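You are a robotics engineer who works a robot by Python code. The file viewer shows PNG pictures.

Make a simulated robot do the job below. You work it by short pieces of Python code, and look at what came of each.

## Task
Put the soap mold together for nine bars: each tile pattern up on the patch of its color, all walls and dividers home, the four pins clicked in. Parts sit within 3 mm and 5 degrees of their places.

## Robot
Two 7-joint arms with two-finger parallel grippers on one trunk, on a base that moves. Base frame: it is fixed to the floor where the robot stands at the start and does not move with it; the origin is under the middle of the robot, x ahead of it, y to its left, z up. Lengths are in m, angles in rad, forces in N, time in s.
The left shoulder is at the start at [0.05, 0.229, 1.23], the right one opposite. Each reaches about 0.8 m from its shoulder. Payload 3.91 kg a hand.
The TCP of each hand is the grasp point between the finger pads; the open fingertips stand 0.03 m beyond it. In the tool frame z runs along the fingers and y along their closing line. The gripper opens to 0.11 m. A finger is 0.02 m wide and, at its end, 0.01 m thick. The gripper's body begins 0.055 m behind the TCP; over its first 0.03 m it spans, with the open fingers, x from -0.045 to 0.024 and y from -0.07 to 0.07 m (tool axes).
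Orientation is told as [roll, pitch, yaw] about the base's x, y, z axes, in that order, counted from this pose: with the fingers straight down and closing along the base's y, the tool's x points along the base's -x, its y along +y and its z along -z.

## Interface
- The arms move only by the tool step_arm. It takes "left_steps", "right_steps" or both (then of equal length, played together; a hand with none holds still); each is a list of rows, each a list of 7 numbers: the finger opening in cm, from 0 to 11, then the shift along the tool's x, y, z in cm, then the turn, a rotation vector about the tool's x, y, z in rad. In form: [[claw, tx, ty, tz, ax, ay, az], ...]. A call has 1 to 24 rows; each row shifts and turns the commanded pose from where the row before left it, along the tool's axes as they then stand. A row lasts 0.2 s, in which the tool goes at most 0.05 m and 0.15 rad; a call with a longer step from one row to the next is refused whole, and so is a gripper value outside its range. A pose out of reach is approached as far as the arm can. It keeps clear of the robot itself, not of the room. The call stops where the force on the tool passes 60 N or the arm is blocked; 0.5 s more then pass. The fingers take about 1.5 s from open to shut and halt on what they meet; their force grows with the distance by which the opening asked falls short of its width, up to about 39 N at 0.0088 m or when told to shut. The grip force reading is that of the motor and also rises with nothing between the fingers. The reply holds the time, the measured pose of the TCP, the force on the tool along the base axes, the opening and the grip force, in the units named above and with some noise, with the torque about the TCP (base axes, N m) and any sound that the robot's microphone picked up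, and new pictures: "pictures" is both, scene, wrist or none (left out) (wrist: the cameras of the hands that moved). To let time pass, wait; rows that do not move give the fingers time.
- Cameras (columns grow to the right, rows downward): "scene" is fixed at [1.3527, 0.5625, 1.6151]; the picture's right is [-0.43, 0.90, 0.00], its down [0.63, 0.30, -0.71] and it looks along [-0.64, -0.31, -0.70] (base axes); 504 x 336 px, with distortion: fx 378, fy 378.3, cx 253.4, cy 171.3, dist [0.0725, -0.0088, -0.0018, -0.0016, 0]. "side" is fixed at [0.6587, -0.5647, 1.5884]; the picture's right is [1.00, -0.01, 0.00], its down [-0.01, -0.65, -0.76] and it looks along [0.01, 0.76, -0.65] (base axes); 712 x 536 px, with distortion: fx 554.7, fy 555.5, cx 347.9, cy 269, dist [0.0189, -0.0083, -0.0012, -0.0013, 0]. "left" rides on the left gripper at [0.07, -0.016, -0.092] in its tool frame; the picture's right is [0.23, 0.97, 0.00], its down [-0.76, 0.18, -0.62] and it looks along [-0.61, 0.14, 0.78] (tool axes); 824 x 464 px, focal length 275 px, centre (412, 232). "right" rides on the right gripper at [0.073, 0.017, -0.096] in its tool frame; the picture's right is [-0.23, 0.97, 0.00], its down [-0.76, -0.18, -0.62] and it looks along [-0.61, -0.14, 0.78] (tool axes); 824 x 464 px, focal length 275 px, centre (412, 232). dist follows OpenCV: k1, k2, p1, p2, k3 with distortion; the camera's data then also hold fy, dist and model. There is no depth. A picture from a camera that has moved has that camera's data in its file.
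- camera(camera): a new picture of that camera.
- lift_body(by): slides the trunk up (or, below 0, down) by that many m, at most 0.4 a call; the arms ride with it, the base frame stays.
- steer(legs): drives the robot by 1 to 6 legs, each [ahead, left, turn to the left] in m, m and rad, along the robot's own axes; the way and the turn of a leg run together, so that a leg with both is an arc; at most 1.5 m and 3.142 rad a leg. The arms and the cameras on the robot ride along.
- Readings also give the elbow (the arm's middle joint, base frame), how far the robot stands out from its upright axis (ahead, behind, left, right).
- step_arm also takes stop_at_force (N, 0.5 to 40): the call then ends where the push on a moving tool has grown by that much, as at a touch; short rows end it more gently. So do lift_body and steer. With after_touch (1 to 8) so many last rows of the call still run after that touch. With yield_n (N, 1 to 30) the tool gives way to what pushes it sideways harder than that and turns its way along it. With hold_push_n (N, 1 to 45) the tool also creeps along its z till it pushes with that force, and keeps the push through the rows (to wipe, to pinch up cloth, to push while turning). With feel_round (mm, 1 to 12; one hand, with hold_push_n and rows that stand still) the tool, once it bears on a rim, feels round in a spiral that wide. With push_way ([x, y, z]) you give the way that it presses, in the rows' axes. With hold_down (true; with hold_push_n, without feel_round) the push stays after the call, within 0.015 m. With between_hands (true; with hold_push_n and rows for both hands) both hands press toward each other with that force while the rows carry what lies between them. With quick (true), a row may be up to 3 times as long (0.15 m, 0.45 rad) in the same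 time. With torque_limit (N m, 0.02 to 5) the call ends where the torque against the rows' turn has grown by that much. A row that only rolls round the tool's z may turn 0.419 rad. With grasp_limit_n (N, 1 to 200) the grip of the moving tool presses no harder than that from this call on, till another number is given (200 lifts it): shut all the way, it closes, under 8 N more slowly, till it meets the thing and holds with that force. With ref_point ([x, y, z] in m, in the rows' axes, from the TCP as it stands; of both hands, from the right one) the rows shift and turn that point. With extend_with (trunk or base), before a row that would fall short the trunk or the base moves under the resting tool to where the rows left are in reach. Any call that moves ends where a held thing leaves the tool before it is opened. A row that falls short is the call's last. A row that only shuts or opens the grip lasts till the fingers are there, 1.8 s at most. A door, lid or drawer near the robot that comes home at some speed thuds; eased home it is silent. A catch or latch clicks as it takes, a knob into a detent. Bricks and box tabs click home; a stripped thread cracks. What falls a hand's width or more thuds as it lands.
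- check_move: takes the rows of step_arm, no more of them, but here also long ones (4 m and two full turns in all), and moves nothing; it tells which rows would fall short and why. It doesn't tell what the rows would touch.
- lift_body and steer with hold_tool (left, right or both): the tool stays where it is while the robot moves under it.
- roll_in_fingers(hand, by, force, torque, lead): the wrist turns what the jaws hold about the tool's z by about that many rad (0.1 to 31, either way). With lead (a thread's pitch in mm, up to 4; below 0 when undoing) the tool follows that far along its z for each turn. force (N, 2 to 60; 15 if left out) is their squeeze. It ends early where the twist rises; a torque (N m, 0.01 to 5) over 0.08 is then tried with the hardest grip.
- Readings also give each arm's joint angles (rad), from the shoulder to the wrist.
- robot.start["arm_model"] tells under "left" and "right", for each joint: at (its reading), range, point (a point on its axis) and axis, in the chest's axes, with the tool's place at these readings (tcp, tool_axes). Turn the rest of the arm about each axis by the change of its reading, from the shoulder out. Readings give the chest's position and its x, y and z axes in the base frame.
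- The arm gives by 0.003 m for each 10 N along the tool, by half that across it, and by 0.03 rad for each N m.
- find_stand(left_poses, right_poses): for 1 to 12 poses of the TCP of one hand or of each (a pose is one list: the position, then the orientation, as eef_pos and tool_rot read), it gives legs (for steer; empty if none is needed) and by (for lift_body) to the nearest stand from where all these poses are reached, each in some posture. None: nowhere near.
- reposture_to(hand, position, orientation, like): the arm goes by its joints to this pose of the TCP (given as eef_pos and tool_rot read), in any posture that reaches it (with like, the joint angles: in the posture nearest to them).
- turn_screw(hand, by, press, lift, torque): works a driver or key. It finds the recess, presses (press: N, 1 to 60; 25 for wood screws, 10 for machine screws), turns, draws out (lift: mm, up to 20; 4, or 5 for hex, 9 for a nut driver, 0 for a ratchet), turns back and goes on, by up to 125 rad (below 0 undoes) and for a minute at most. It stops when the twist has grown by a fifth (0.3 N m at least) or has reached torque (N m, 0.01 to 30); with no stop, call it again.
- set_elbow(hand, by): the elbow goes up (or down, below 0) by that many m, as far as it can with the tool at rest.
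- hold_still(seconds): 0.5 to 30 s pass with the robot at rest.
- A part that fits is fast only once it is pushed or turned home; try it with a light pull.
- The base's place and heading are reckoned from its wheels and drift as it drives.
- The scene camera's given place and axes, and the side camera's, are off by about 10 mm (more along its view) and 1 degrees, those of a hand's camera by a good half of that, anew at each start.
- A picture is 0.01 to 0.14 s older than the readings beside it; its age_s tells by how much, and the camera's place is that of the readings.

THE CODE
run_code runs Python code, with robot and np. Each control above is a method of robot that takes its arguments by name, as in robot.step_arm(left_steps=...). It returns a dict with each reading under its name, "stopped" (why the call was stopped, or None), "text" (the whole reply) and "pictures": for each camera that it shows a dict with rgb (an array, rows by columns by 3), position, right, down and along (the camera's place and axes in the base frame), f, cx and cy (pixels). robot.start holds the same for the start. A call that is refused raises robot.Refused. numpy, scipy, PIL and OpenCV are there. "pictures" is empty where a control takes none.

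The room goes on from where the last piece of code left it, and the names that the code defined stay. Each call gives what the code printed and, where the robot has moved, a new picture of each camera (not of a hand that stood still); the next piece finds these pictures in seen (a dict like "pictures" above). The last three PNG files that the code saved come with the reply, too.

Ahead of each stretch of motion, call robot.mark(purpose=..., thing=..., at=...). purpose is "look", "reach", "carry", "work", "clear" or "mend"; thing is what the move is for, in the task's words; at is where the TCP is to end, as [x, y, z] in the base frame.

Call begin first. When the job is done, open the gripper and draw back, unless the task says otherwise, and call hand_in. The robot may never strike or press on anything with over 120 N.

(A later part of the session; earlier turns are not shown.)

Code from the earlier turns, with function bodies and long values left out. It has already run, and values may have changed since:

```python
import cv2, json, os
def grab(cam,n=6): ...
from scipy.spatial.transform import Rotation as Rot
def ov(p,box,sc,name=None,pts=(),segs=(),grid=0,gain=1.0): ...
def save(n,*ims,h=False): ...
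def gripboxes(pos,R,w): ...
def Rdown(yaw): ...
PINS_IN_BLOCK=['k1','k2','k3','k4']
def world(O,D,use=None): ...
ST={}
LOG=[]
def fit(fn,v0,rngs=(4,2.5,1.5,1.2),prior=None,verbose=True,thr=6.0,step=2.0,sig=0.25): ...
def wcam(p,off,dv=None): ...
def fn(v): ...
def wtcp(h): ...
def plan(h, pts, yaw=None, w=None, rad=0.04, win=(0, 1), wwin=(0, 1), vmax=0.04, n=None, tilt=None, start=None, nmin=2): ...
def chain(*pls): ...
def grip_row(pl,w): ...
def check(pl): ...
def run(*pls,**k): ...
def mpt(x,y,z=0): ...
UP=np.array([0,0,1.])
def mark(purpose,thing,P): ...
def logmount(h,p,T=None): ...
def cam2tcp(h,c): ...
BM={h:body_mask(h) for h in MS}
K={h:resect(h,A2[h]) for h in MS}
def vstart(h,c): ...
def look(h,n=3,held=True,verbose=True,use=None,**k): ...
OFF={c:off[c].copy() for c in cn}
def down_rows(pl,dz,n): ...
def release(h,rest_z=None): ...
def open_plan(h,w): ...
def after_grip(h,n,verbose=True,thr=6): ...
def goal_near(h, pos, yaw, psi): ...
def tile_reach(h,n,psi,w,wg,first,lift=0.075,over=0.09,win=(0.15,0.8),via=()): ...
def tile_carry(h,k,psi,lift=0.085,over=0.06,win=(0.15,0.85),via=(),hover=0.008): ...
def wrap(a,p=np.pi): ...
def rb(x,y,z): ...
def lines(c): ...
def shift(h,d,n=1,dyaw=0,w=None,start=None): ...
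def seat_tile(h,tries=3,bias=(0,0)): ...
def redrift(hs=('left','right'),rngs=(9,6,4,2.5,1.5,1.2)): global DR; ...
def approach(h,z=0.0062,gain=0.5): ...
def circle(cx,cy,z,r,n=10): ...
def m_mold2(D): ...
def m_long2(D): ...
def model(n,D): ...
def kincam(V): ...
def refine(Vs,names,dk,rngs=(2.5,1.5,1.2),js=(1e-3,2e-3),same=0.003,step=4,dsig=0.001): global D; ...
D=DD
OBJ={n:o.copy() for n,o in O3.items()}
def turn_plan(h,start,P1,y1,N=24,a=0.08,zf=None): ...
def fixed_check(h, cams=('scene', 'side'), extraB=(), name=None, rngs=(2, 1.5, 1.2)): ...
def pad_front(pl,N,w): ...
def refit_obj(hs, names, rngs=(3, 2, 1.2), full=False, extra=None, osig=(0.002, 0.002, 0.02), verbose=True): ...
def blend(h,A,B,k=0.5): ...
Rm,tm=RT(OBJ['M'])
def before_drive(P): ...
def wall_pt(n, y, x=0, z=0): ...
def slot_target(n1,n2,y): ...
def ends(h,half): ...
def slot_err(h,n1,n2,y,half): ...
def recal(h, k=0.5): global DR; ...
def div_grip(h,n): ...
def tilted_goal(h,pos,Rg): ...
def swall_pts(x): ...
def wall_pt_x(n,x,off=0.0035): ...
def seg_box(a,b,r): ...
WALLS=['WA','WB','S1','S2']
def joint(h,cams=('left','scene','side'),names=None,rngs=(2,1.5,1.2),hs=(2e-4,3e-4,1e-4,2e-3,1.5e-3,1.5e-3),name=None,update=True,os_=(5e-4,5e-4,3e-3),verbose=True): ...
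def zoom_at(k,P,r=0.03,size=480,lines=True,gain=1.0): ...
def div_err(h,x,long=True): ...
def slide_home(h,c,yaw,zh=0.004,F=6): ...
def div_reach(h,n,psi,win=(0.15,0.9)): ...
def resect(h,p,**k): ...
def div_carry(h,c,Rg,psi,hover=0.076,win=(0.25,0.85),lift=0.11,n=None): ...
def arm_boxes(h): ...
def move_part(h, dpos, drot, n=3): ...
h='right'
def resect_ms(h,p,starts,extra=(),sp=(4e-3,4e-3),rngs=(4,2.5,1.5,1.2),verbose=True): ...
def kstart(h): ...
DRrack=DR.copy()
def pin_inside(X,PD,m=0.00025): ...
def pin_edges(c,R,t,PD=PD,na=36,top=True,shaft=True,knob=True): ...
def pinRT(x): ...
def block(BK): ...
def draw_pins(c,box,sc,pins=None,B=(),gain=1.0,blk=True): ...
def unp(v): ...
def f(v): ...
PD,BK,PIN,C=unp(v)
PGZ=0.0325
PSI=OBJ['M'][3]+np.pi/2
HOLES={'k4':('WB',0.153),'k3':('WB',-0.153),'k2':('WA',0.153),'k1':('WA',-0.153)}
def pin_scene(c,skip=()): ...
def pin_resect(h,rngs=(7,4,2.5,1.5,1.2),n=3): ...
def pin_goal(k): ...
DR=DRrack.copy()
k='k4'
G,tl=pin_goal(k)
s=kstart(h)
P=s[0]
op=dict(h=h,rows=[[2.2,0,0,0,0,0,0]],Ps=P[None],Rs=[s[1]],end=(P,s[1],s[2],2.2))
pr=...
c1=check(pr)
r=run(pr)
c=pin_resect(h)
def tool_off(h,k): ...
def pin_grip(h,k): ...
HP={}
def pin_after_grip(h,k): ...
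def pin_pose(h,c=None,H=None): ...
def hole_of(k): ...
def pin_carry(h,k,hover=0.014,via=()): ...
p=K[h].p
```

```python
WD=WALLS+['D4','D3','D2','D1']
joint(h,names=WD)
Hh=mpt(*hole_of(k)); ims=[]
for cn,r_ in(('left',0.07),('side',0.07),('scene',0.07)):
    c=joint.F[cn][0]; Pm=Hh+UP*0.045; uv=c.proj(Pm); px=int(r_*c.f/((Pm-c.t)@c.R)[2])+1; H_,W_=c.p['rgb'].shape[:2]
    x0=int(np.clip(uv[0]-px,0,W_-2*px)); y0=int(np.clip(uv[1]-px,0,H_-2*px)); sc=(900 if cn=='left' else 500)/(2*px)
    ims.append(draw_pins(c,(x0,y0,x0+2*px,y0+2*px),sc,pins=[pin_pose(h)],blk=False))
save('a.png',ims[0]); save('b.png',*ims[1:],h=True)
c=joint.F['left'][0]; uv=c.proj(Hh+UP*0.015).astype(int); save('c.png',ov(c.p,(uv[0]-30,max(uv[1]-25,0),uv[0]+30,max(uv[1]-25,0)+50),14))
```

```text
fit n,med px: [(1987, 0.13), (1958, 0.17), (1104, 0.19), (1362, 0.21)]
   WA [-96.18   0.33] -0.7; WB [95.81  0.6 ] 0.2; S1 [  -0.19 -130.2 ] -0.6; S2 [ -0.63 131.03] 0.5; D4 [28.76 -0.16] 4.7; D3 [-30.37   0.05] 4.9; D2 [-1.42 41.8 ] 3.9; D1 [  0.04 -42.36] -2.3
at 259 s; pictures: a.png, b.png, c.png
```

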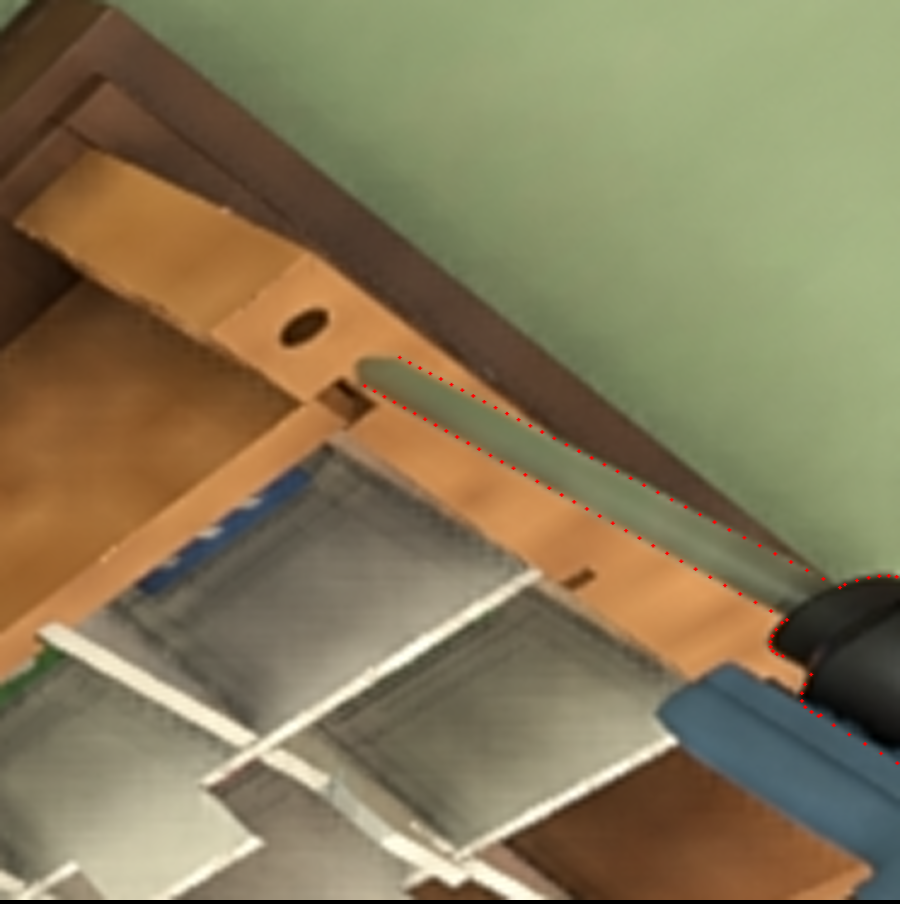

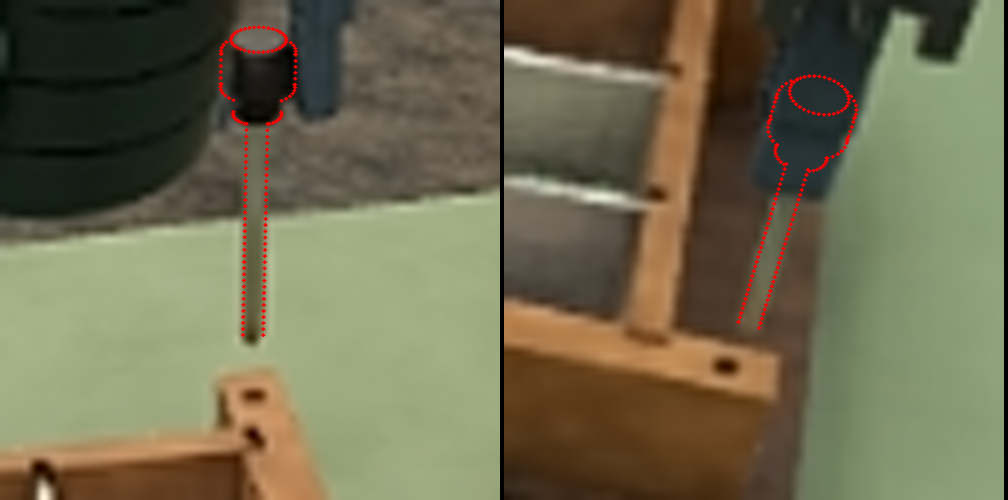

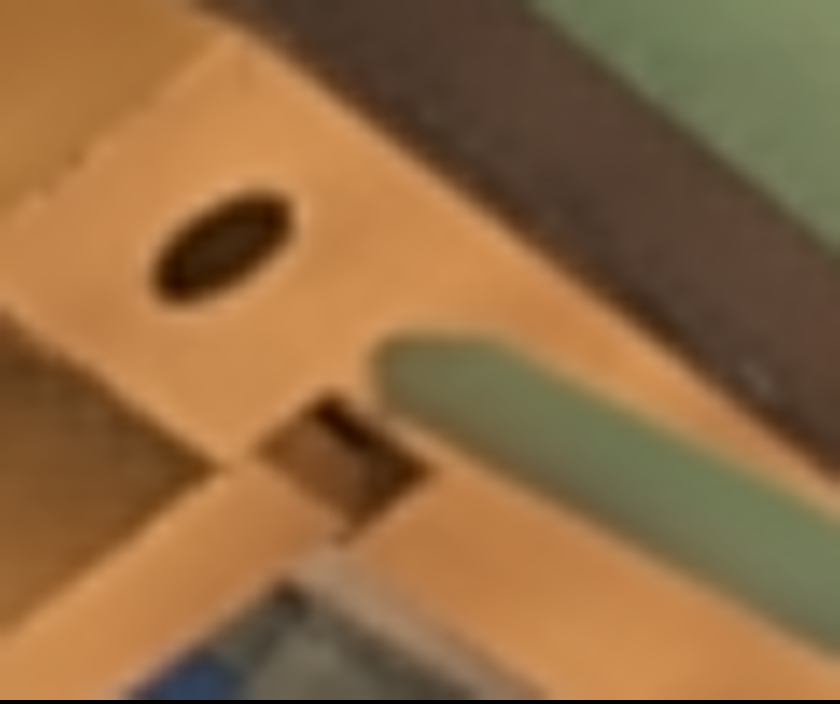

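```python
PD['L']=0.0735; PD['tip']=0.004
def pin_joint(h,k,cams=('left','scene','side'),sp=(4e-4,3e-4,4e-4,0.012,0.012),show=True,upd_=True):
    joint(h,cams=cams,names=WD,verbose=False); F=joint.F; R0,t0=HP[h]; w=ST[h+'_gripper_width']+0.001
    def H(v): return Rot.from_rotvec([v[3],v[4],0]).as_matrix()@R0,t0+v[:3]+(R0@[0,0,0.0135]-Rot.from_rotvec([v[3],v[4],0]).as_matrix()@R0@[0,0,0.0135])
    def f(v):
        R,t=pin_pose(h,H=H(v)); return [(c,pin_edges(c,R,t,PD=PD,top=(n==h)),B) for n,(c,E,B) in F.items()]
    v=fit(f,np.zeros(5),rngs=(2.5,1.5,1.2),prior=lambda v:v/np.array(sp),step=3,sig=0.35); HP[h]=H(v)
    R,t=pin_pose(h); tip=(t-R[:,2]*PD['L']-tm)@Rm; ax=R[:,2]@Rm; ho=hole_of(k); at=tip+ax*(ho[2]-tip[2])/ax[2]
    print('   in-hand change',(v*1e3).round(1),'sd',(fit.sd*1e3).round(2),' in tool',(HP[h][1]*1e3).round(2))
    print('   tip-hole mm',((tip-ho)*1e3).round(2),' axis at the rim',((at-ho)*1e3)[:2].round(2),'lean mrad',(ax[:2]*1e3).round(1),' collar over wall',round(((t-tm)[2]-ho[2])*1e3,2),' hole',(ho*1e3).round(2))
    if show:
        ims=[]
        for cn in F:
            c=F[cn][0]; Pm=(mpt(*ho)+t)/2; uv=c.proj(Pm); px=int(0.055*c.f/((Pm-c.t)@c.R)[2])+1; H_,W_=c.p['rgb'].shape[:2]
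            x0=int(np.clip(uv[0]-px,0,W_-2*px)); y0=int(np.clip(uv[1]-px,0,H_-2*px)); box=(x0,y0,x0+2*px,y0+2*px); sc=480/(2*px)
            im=draw_pins(c,box,sc,pins=[(R,t)],blk=False,B=F[cn][2])
            a=np.linspace(0,2*np.pi,14); 
            for q in c.proj(mpt(*ho)+D['whr']*np.c_[np.cos(a),np.sin(a),0*a]): cv2.circle(im,(int(((q[0]-x0+0.5)*sc-0.5)*16),int(((q[1]-y0+0.5)*sc-0.5)*16)),16,(0,255,255),-1,cv2.LINE_AA,4)
            ims.append(im[:480,:480])
        save('a.png',np.hstack(ims[:2]),np.hstack(ims[2:]))
    return tip-ho,ax
e,ax=pin_joint(h,k)
```

```text
fit n,med px: [(137, 0.13), (84, 0.15), (51, 0.13), (43, 0.1)]
   in-hand change [-0.  -0.1  0.1 -3.6 -1. ] sd [0.04 0.03 0.05 0.7  1.68]  in tool [-0.4   0.52 31.64]
   tip-hole mm [-0.64  2.45 13.79]  axis at the rim [-0.7   2.48] lean mrad [ 3.7 -1.9]  collar over wall 87.29  hole [ 95.77 153.64  59.9 ]
at 259 s; pictures: a.png
```

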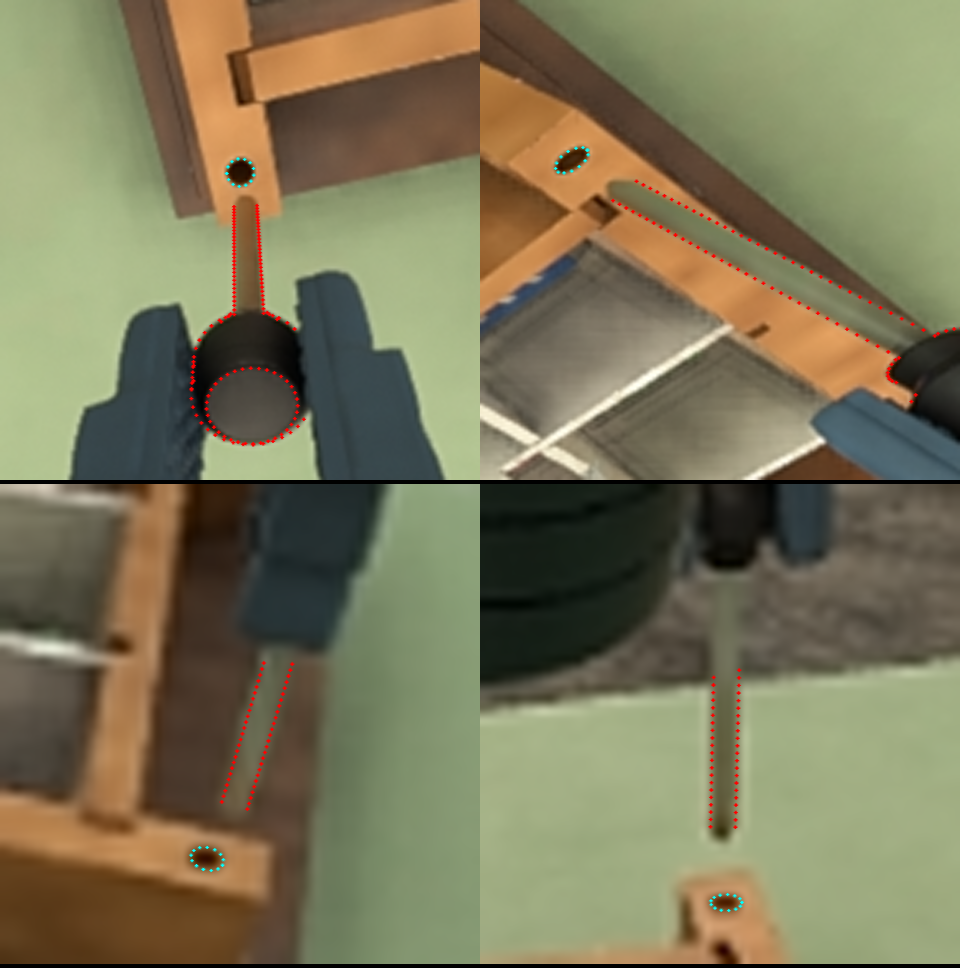

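```python
recal(h,0.6)
def pin_enter(h,k,e,ax,depth=0.014,g=0.9):
    pl=shift(h,[-g*e[0],-g*e[1],-(e[2]-0.004)],n=3); pl=chain(pl,down_rows(pl,0.004+depth,5))
    r=run(pl,stop_at_force=3); look(h,verbose=False); return pin_joint(h,k,sp=(2e-4,1e-4,2e-4,0.006,0.006))
e,ax=pin_enter(h,k,e,ax)
```

```text
[right t=260.9] P=[0.7036 0.5354 1.0337] yaw=99.28 tilt=[-0.0035 -0.0036] F=[0.3, 1.0, 0.1] T=[0.04, -0.05, -0.02] w=0.0192 g=39.0 chest z=1.2328
    q=[1.445, 0.026, -1.377, 1.035, 1.361, -1.672, -0.295] stopped=None
    > right joints allow a turn about the tool's z of: [3.316, -2.618]
    off target mm [-0.2531 -1.3509  1.005 ] deg 0.04
  fit n,med px: [(126, 0.16), (103, 0.17), (39, 0.18), (37, 0.31)]
   in-hand change [-0.1  0.1  0.2  2.  -1.5] sd [0.04 0.03 0.04 0.77 2.04]  in tool [-0.48  0.59 31.81]
   tip-hole mm [  0.18  -1.13 -13.81]  axis at the rim [ 0.18 -1.14] lean mrad [-0.1 -0.4]  collar over wall 59.69  hole [ 95.74 153.44  59.9 ]
at 261 s; pictures: scene, right, side, a.png
```

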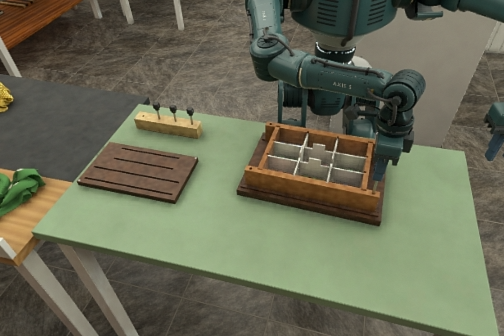

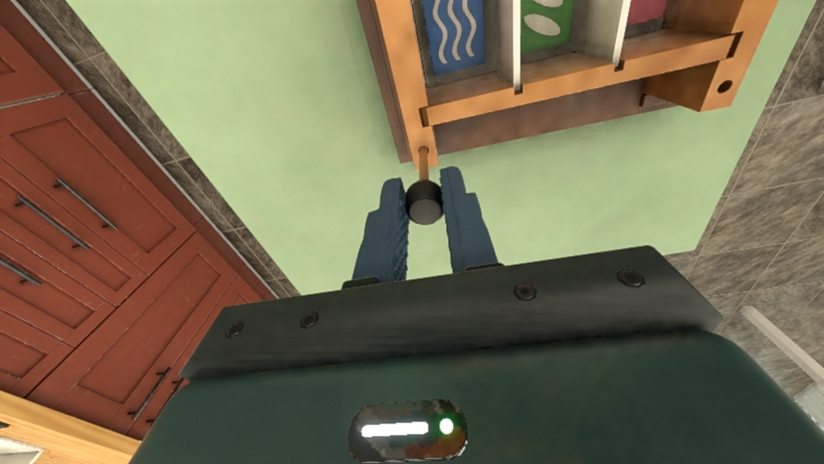

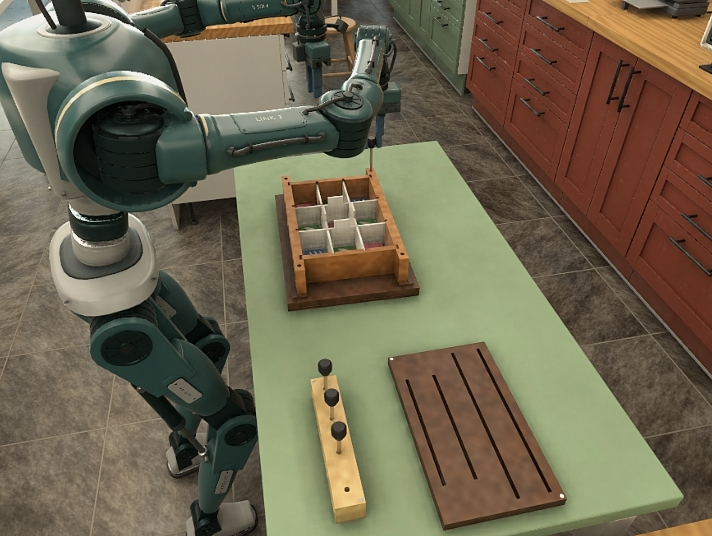

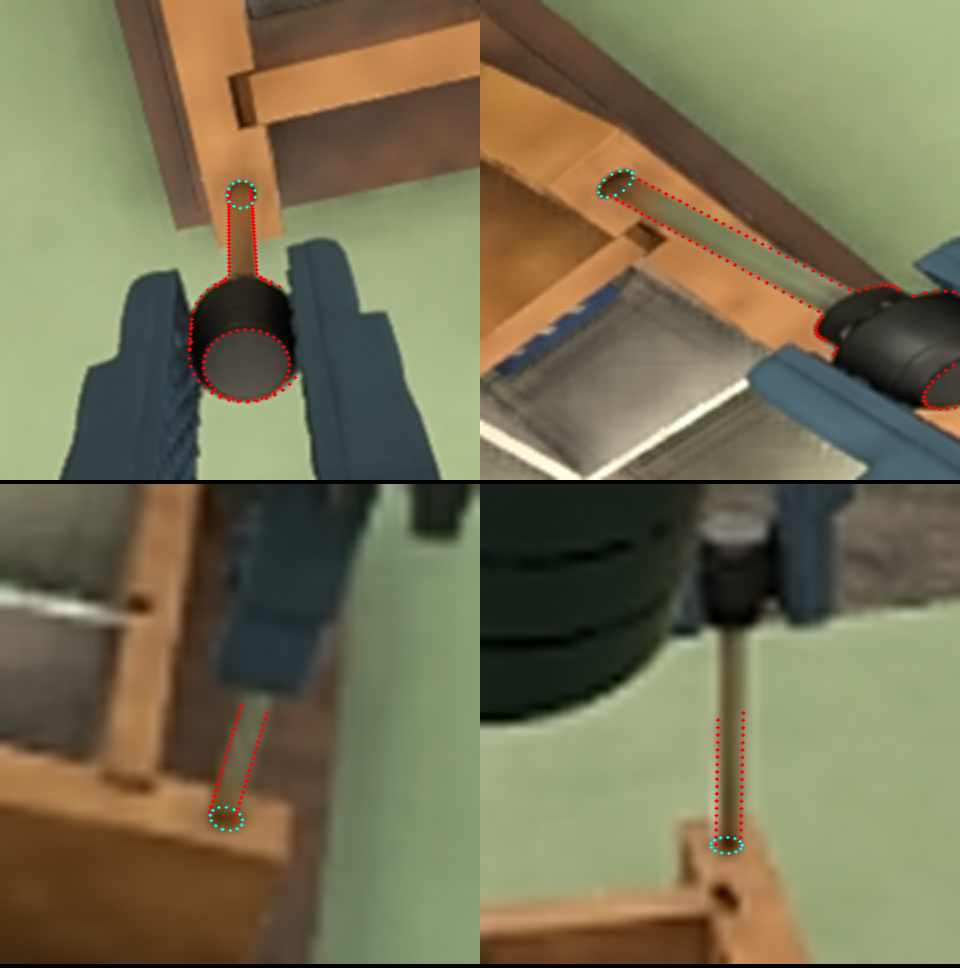

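```python
mark('work','pin',wtcp(h)[0]-UP*0.0597)
pl=shift(h,[-0.0001,0.0006,-0.040],n=8); pl=chain(pl,down_rows(pl,0.021,7))
r=run(pl,stop_at_force=4); print(r['text']); look(h,verbose=False); e,ax=pin_joint(h,k,sp=(2e-4,1e-4,4e-4,0.006,0.006))
```

```text
[right t=262.6] P=[0.7057 0.5348 1.0139] yaw=99.17 tilt=[-0.0049 -0.0008] F=[-1.0, 0.1, -3.0] T=[0.0, 0.04, 0.0] w=0.0192 g=39.2 chest z=1.2328
    q=[1.412, 0.023, -1.388, 1.023, 1.339, -1.644, -0.302] stopped=stopped in row 6 (right hand): the force on the tool changed by as much as was asked; the commanded pose now lies on the row's line, as far along as the tool got
    > right joints allow a turn about the tool's z of: [3.316, -2.618]
    > stopped in row 6 (right hand): the force on the tool changed by as much as was asked; the commanded pose now lies on the row's line, as far along as the tool got
    off target mm [ 1.8616 -1.0982 41.8404] deg -0.09
t: 262.6
left_eef_pos: [0.5722, 0.7499, 1.0592]
left_tool_rot: [0.001, -0.001, -2.732]
left_wrist_force: [0.1, -0.3, -0.6]
left_torque: [-0.04, -0.02, -0.04]
left_gripper_width: 0.0262
left_grasp_force: 0.0
left_joint angles: [1.412, 0.824, -1.283, 1.513, -1.688, 1.737, 0.623]
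left_elbow: [0.279, 0.7945, 1.203]
right_eef_pos: [0.7052, 0.5287, 1.0139]
right_tool_rot: [0.0, 0.005, 1.732]
right_wrist_force: [-1.0, 0.1, -3.0]
right_torque: [0.0, 0.04, 0.0]
right_gripper_width: 0.0192
right_grasp_force: 39.2
right_joint angles: [1.412, 0.023, -1.388, 1.023, 1.339, -1.644, -0.302]
right_elbow: [0.6431, 0.2345, 1.1891]
right joints allow a turn about the tool's z of: [3.316, -2.618]
trunk travel left (down, up): [-0.453, 0.05]
robot x, y, heading: [0.2282, 0.2741, 0.451]
stands out: [0.62, 0.295, 0.512, 0.295]
chest position: [0.228, 0.2739, 1.2328]
chest axes: [[0.8998, 0.4364, -0.0002], [-0.4364, 0.8998, 0.0], [0.0002, 0.0001, 1.0]]
stopped in row 6 (right hand): the force on the tool changed by as much as was asked; the commanded pose now lies on the row's line, as far along as the tool got
  fit n,med px: [(102, 0.23), (88, 0.18), (19, 0.29), (23, 0.36)]
   in-hand change [ 0.1  0.1 -0.3 -9.4 -4.7] sd [0.04 0.03 0.05 1.16 3.03]  in tool [-0.45  0.8  31.51]
   tip-hole mm [ -0.41  -0.87 -33.45]  axis at the rim [-0.01 -1.  ] lean mrad [11.8 -3.9]  collar over wall 40.05  hole [ 95.84 153.31  59.9 ]
at 263 s; pictures: scene, right, side, a.png
```

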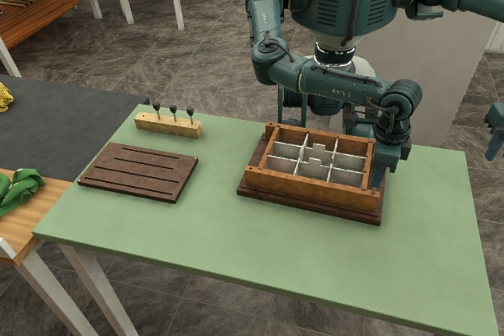

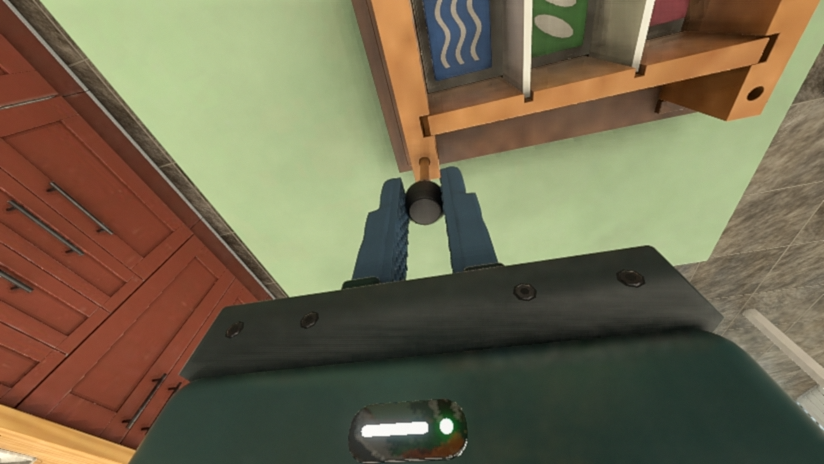

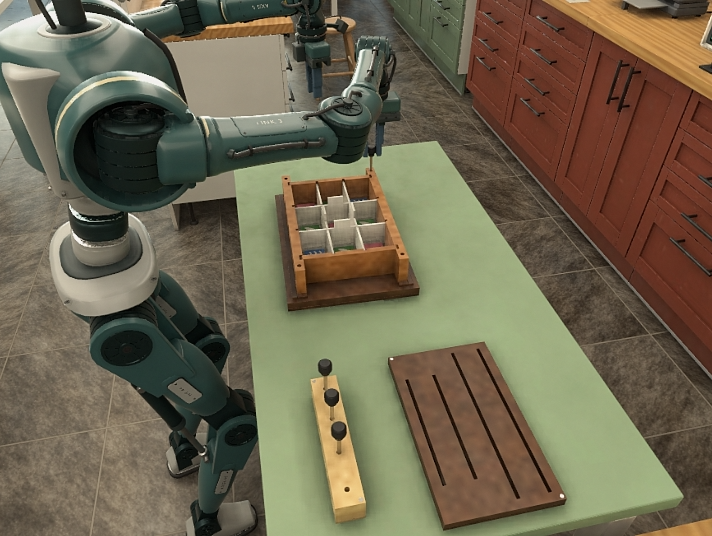

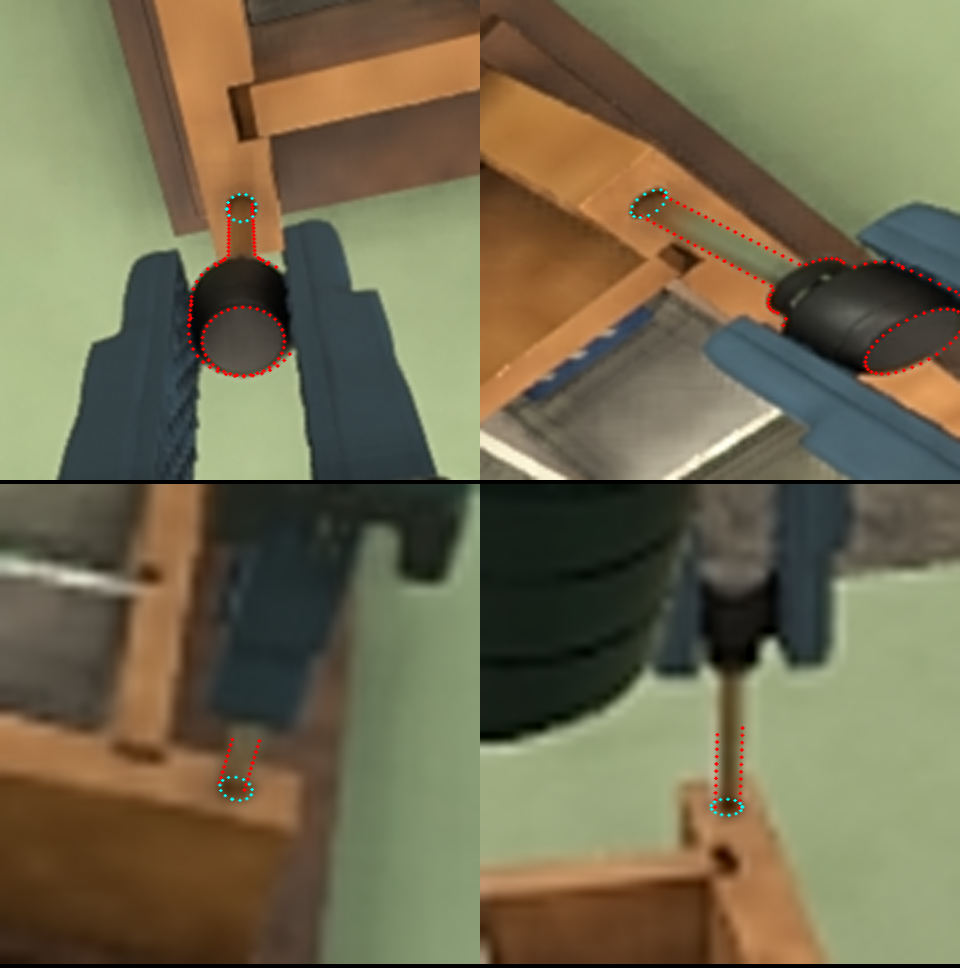

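```python
pl=shift(h,[-0.0010,0.0005,-0.004],n=2); pl=chain(pl,down_rows(pl,0.024,6)); pl=chain(pl,down_rows(pl,0.013,5))
r=run(pl,stop_at_force=9); look(h,verbose=False); e,ax=pin_joint(h,k,sp=(2e-4,1e-4,4e-4,0.006,0.006))
```

```text
[right t=264.3] P=[0.702  0.5347 1.0078] yaw=99.17 tilt=[-0.0015 -0.0094] F=[0.2, -0.3, -1.9] T=[0.02, -0.01, 0.02] w=0.0192 g=39.2 chest z=1.2327
    q=[1.398, 0.021, -1.389, 1.028, 1.323, -1.634, -0.297] stopped=stopped in row 6 (right hand): the force on the tool changed by as much as was asked; the commanded pose now lies on the row's line, as far along as the tool got
    > right joints allow a turn about the tool's z of: [3.316, -2.618]
    > stopped in row 6 (right hand): the force on the tool changed by as much as was asked; the commanded pose now lies on the row's line, as far along as the tool got
    off target mm [-1.6408 -0.9803 35.6832] deg -0.1
  fit n,med px: [(98, 0.22), (80, 0.3), (10, 0.41), (12, 0.16)]
   in-hand change [-0.1 -0.1  0.1  6.4  3.5] sd [0.04 0.03 0.05 1.37 3.36]  in tool [-0.47  0.63 31.6 ]
   tip-hole mm [ -0.46  -0.03 -40.24]  axis at the rim [-0.55 -0.13] lean mrad [-2.2 -2.5]  collar over wall 33.26  hole [ 95.85 153.28  59.9 ]
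at 264 s; pictures: scene, right, side, a.png
```

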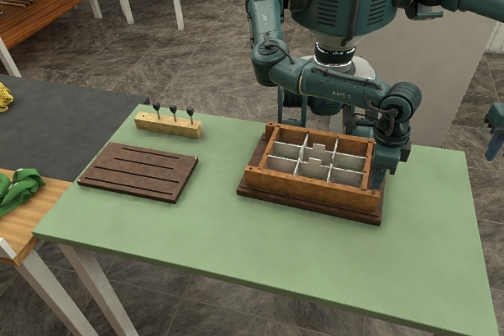

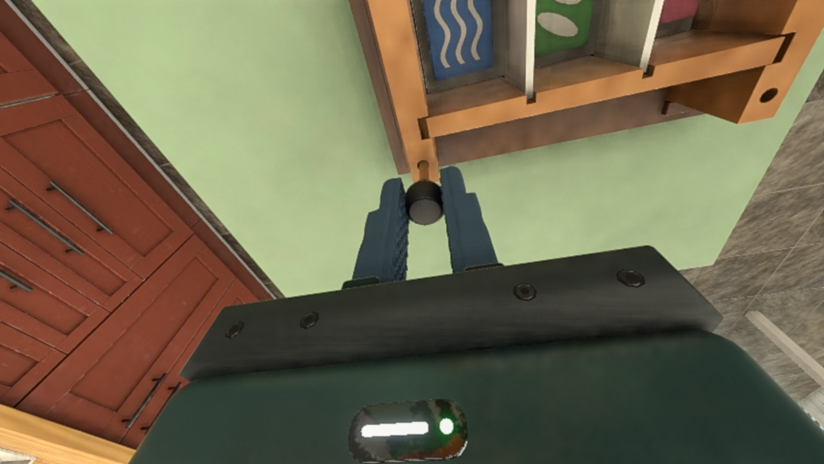

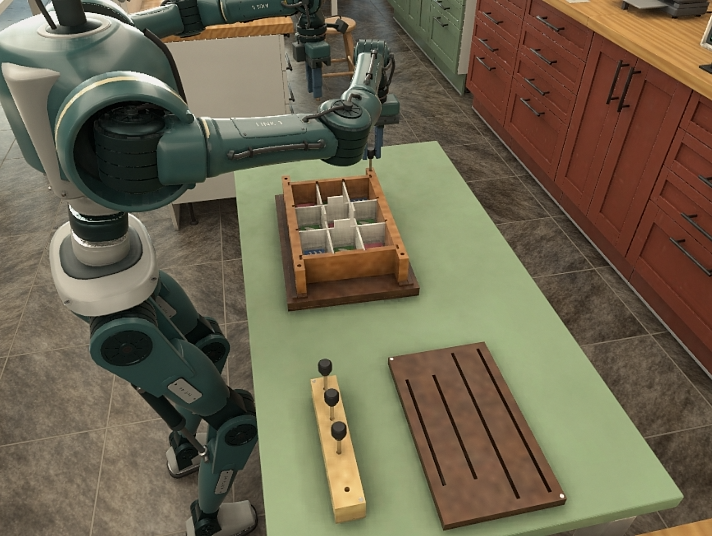

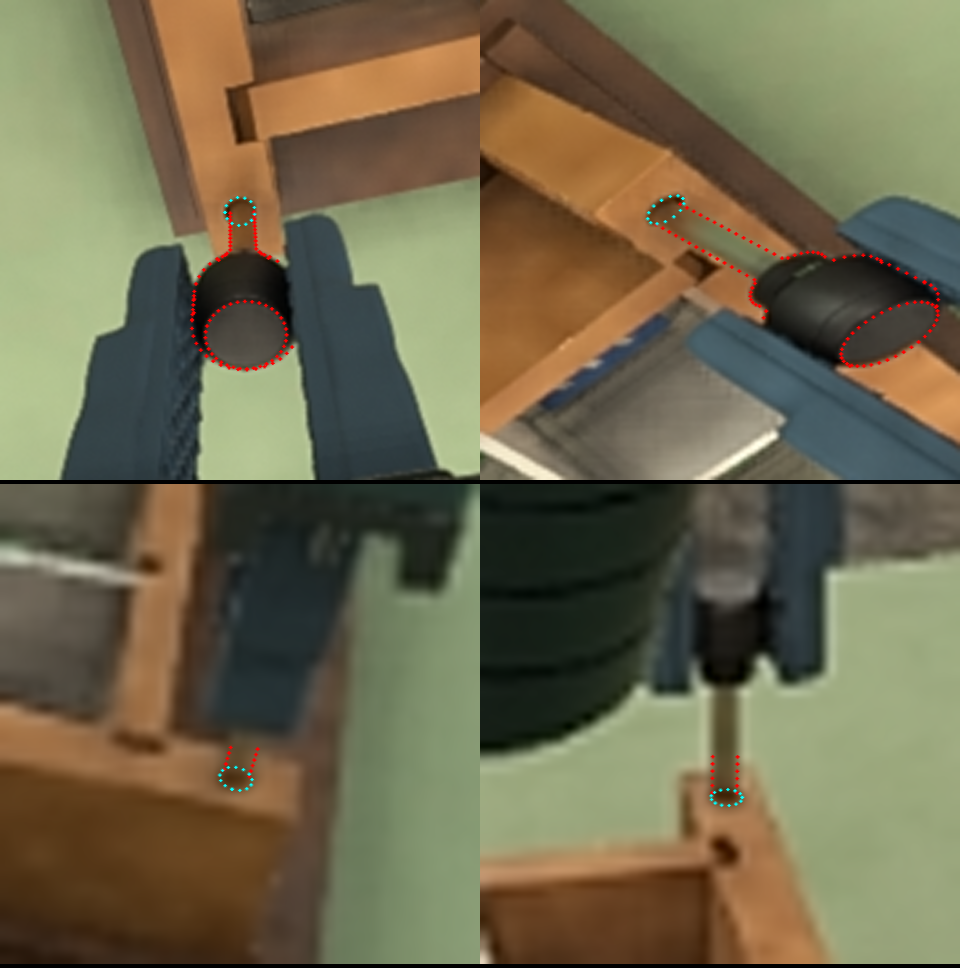

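```python
pl=shift(h,[0.0003,0.0,-0.020],n=5); pl=chain(pl,down_rows(pl,0.021,7))
r=run(pl,stop_at_force=25); look(h,verbose=False); e,ax=pin_joint(h,k,sp=(2e-4,1e-4,8e-4,0.006,0.006))
```

```text
[right t=266.9] P=[0.704  0.537  0.9737] yaw=99.17 tilt=[-0.0007 -0.0021] F=[-2.2, -0.1, 11.6] T=[-0.05, 0.06, 0.02] w=0.0192 g=39.1 chest z=1.2322
    q=[1.344, 0.01, -1.407, 0.991, 1.29, -1.58, -0.321] stopped=None
    > right joints allow a turn about the tool's z of: [3.665, -2.618]
    > heard: snap
    off target mm [0.5888 1.009  8.2767] deg -0.12
  fit n,med px: [(77, 0.29), (51, 0.19), None, (36, 0.11)]
   in-hand change [-0.3  0.   0.3  0.1  0.7] sd [0.04 0.03 0.06 3.96 4.26]  in tool [-0.76  0.65 31.94]
   tip-hole mm [ -0.49   0.84 -73.03]  axis at the rim [-0.51  0.45] lean mrad [-0.3 -5.4]  collar over wall 0.47  hole [ 95.98 153.2   59.9 ]
at 267 s; pictures: scene, right, side, a.png
```

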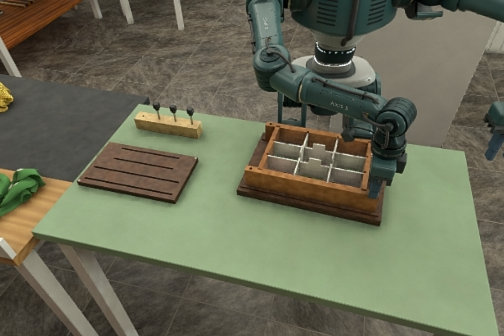

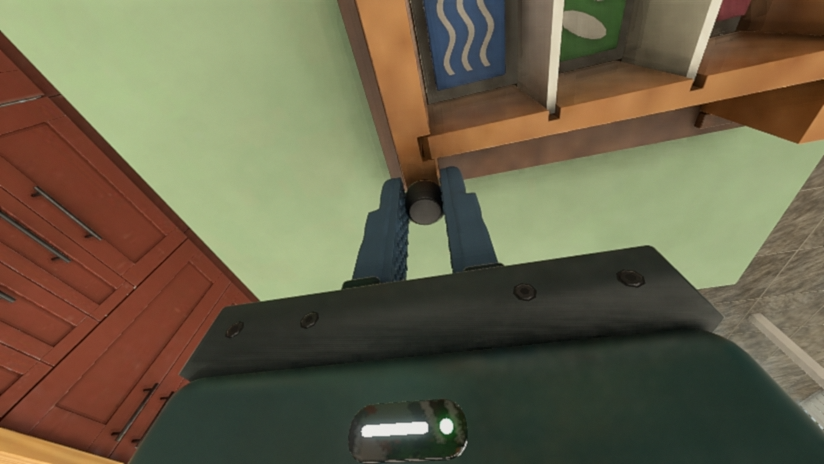

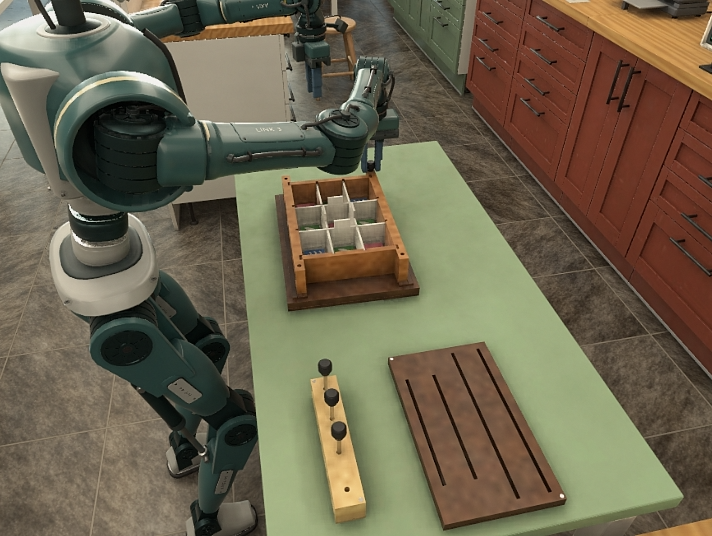

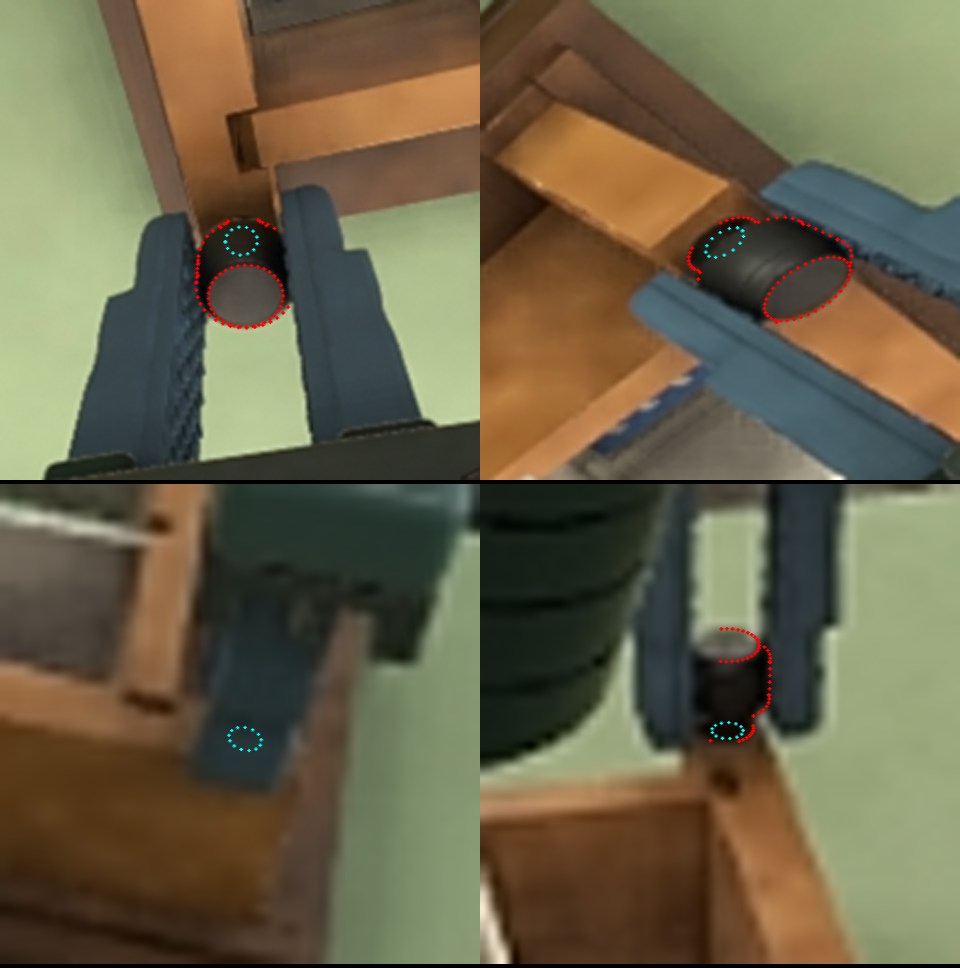

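```python
z0=wtcp(h)[0][2]
pl=shift(h,[-0.0003,-0.0003,0.012],n=5); pl=chain(pl,down_rows(pl,0.0,2))
r=run(pl,stop_at_force=19); print('rose mm',(wtcp(h)[0][2]-z0)*1e3); look(h,verbose=False); e,ax=pin_joint(h,k,sp=(2e-4,1e-4,8e-4,0.006,0.006))
```

```text
[right t=268.6] P=[0.7025 0.5354 0.9747] yaw=99.11 tilt=[-0.0028 -0.0015] F=[1.0, 2.4, -8.8] T=[0.11, -0.05, -0.03] w=0.0192 g=39.3 chest z=1.2327
    q=[1.344, 0.016, -1.403, 1.007, 1.288, -1.588, -0.311] stopped=None
    > left_mean force: [-0.56, 0.55, 0.0]
    > right_mean force: [1.0, 1.89, -9.34]
    > right joints allow a turn about the tool's z of: [3.316, -2.618]
    off target mm [ -0.6517  -0.4194 -11.2699] deg -0.19
rose mm 1.0000000000000009
  fit n,med px: [(74, 0.31), (49, 0.14), None, (32, 0.13)]
   in-hand change [-0.   0.   0.1 -2.7 -4.7] sd [0.04 0.03 0.05 3.86 4.2 ]  in tool [-0.83  0.73 32.02]
   tip-hole mm [ -1.11   0.47 -71.96]  axis at the rim [-0.85 -0.05] lean mrad [ 3.6 -7.2]  collar over wall 1.54  hole [ 95.97 153.14  59.9 ]
at 269 s; pictures: scene, side, a.png
```

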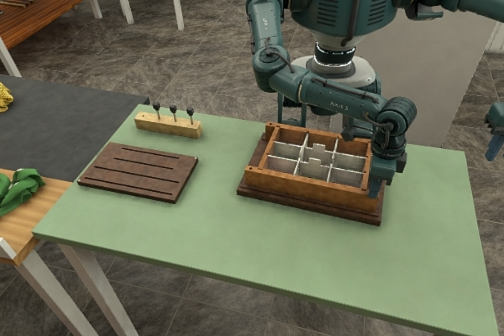

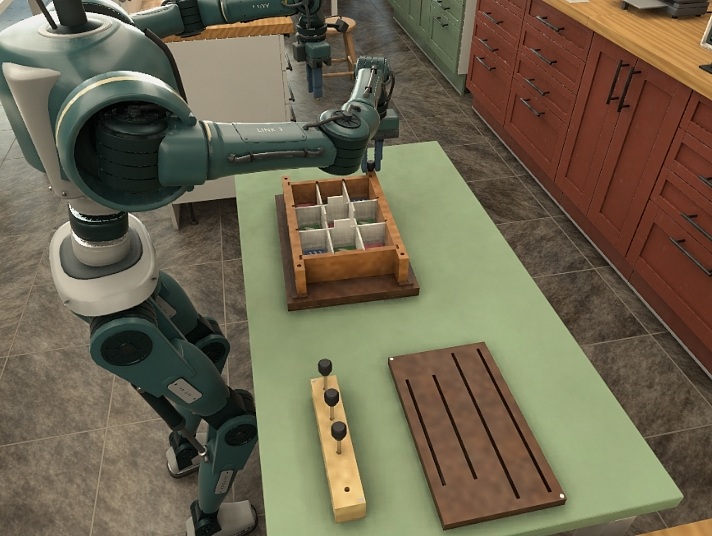

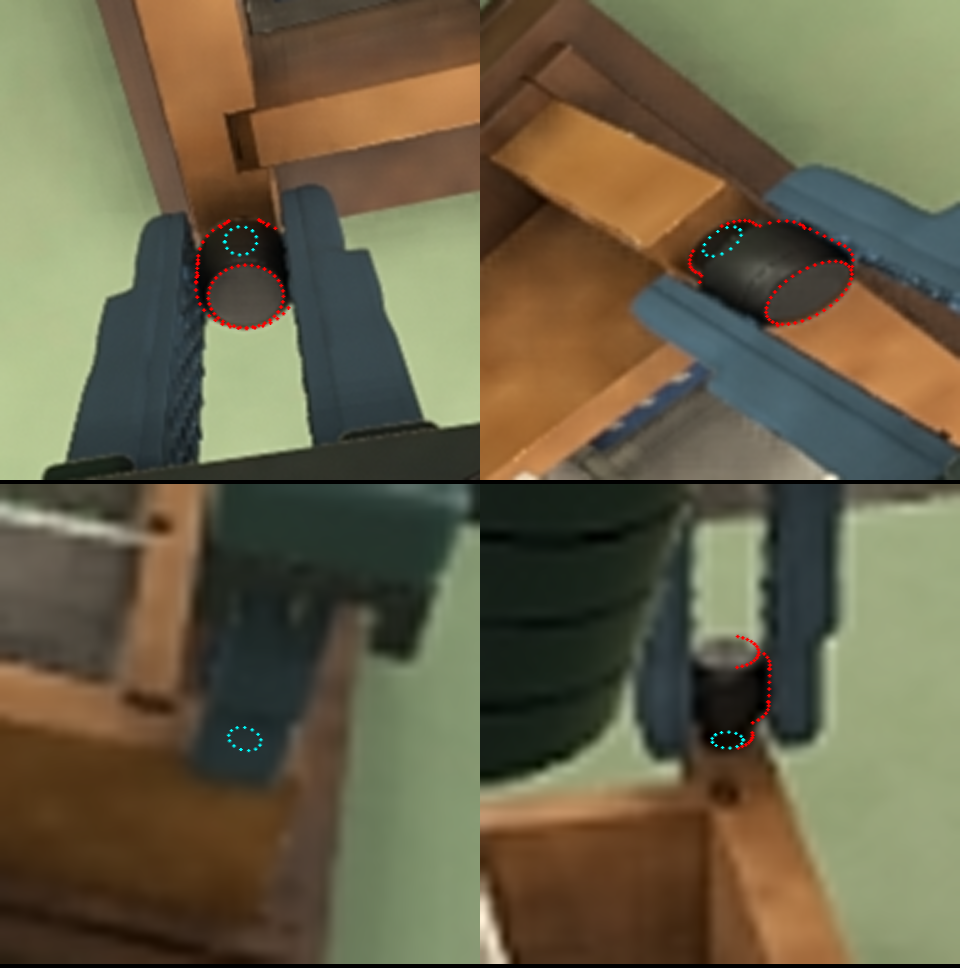

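```python
def group_fit(keys=('left','scene','side'),groups=(['WB'],),rngs=(2,1.5,1.2)):
    F=joint.F; names=[n for n in OBJ]
    def f(v):
        O={n:np.r_[OBJ[n],0,0][:6].copy() for n in names}
        for i,g in enumerate(groups):
            d=v[3*i:3*i+3]
            for n in g:
                rv=Rm@np.r_[d[1:],0]; O[n][2]+=d[0]+np.cross(rv,OBJ[n][:3]-tm)[2]; O[n][4:]+=rv[:2]
        E,B=world(O,D); return [(F[k][0].moved(j),E,F[k][2]) for k,j in zip(keys,v[3*len(groups):].reshape(-1,6))]
    sg=np.r_[np.tile([2e-3,0.01,0.01],len(groups)),np.tile(np.repeat([3e-4,3e-4],3),len(keys))]
    v=fit(f,np.zeros(len(sg)),rngs=rngs,prior=lambda v:v/sg,step=2,sig=0.35)
    for i,g in enumerate(groups): print(g[:3],'dz, rx, ry',(v[3*i:3*i+3]*1e3).round(2),'sd',(fit.sd[3*i:3*i+3]*1e3).round(2))
group_fit(keys=('left','right','scene','side'),groups=(['WB'],['S2'],['WA']))
c=joint.F['left'][0]; pl_now=c.p; uv=c.proj(mpt(*hole_of(k))).astype(int)
save('a.png',zoom_at('left',mpt(*hole_of(k))-UP*0.02,r=0.045,size=900,lines=False)); save('b.png',zoom_at('left',mpt(*hole_of(k))-UP*0.02,r=0.045,size=900))
print([ (v_['t'],v_['right_wrist_force']) for v_ in LOG[-6:] if 'right_wrist_force' in v_])
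```

```text
  fit n,med px: [(1250, 0.18), (1819, 0.13), (946, 0.17), (1323, 0.21)]
['WB'] dz, rx, ry [-0.17 -0.37 -0.18] sd [0.1  0.57 0.37]
['S2'] dz, rx, ry [-0.16  0.18 -0.1 ] sd [0.07 0.42 0.41]
['WA'] dz, rx, ry [ 0.04 -0.01 -2.22] sd [0.08 0.48 0.98]
[(258.9, [0.8, 0.1, -0.8]), (260.9, [0.3, 1.0, 0.1]), (262.6, [-1.0, 0.1, -3.0]), (264.3, [0.2, -0.3, -1.9]), (266.9, [-2.2, -0.1, 11.6]), (268.6, [1.0, 2.4, -8.8])]
at 269 s; pictures: a.png, b.png
```

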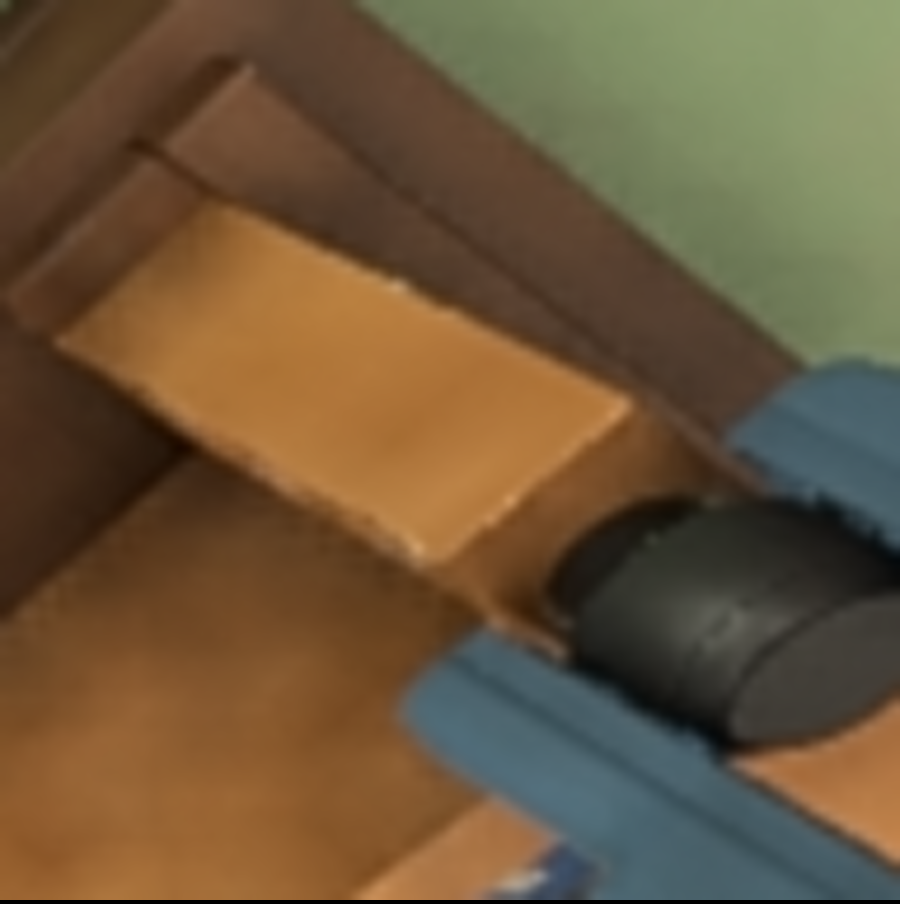

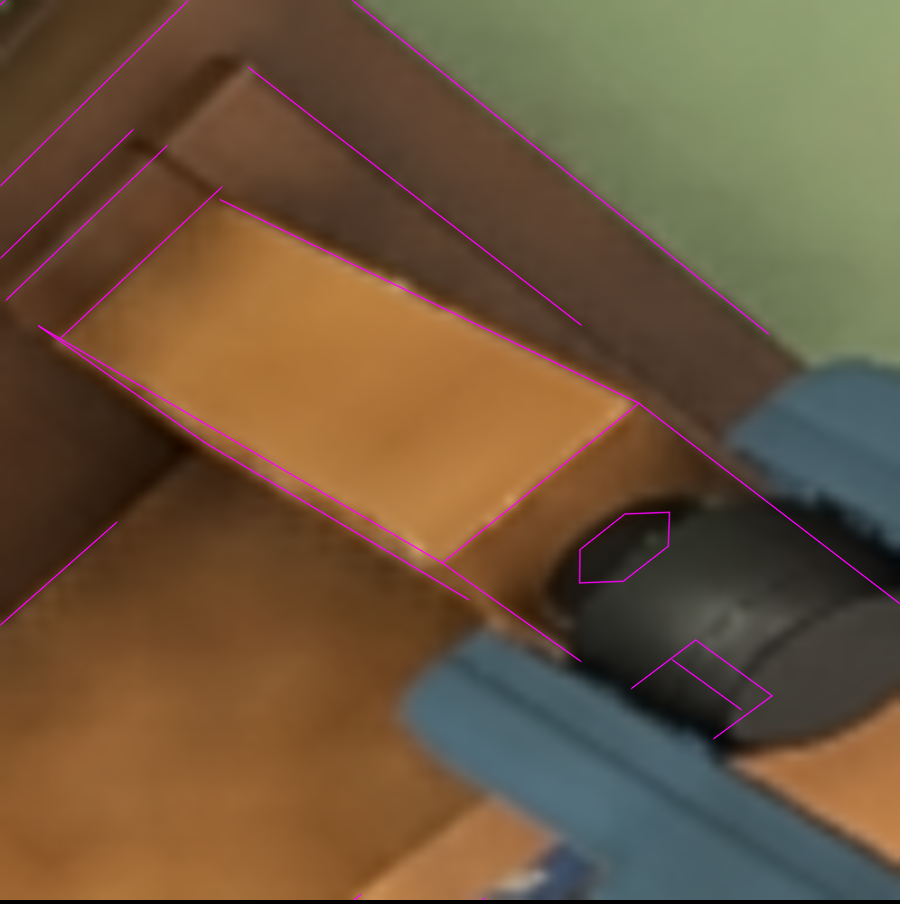

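```python
pl=shift(h,[0.0003,0.0003,-0.014],n=4); pl=chain(pl,down_rows(pl,0.0,1)); pl=chain(pl,down_rows(pl,-0.0085,3))
r=run(pl); print('z change mm',(wtcp(h)[0][2]-z0)*1e3); look(h,verbose=False); e,ax=pin_joint(h,k,sp=(2e-4,1e-4,8e-4,0.006,0.006))
```

```text
[right t=270.5] P=[0.7032 0.5368 0.9739] yaw=99.17 tilt=[-0.0028 -0.0015] F=[0.0, 2.1, 1.2] T=[0.01, -0.03, 0.01] w=0.0192 g=38.6 chest z=1.2329
    q=[1.34, 0.012, -1.4, 0.998, 1.283, -1.588, -0.318] stopped=None
    > right joints allow a turn about the tool's z of: [3.665, -2.618]
    off target mm [-0.3042  0.8599  4.2779] deg -0.02
z change mm 0.19999999999997797
  fit n,med px: [(74, 0.32), (50, 0.15), None, (32, 0.21)]
   in-hand change [-0.1 -0.1  0.1  0.9 -2.4] sd [0.04 0.03 0.06 4.06 4.24]  in tool [-0.91  0.66 32.12]
   tip-hole mm [ -0.9    0.84 -73.08]  axis at the rim [-0.77  0.16] lean mrad [ 1.8 -9.3]  collar over wall 0.42  hole [ 95.99 153.2   59.9 ]
at 270 s; pictures: scene, side, a.png
```

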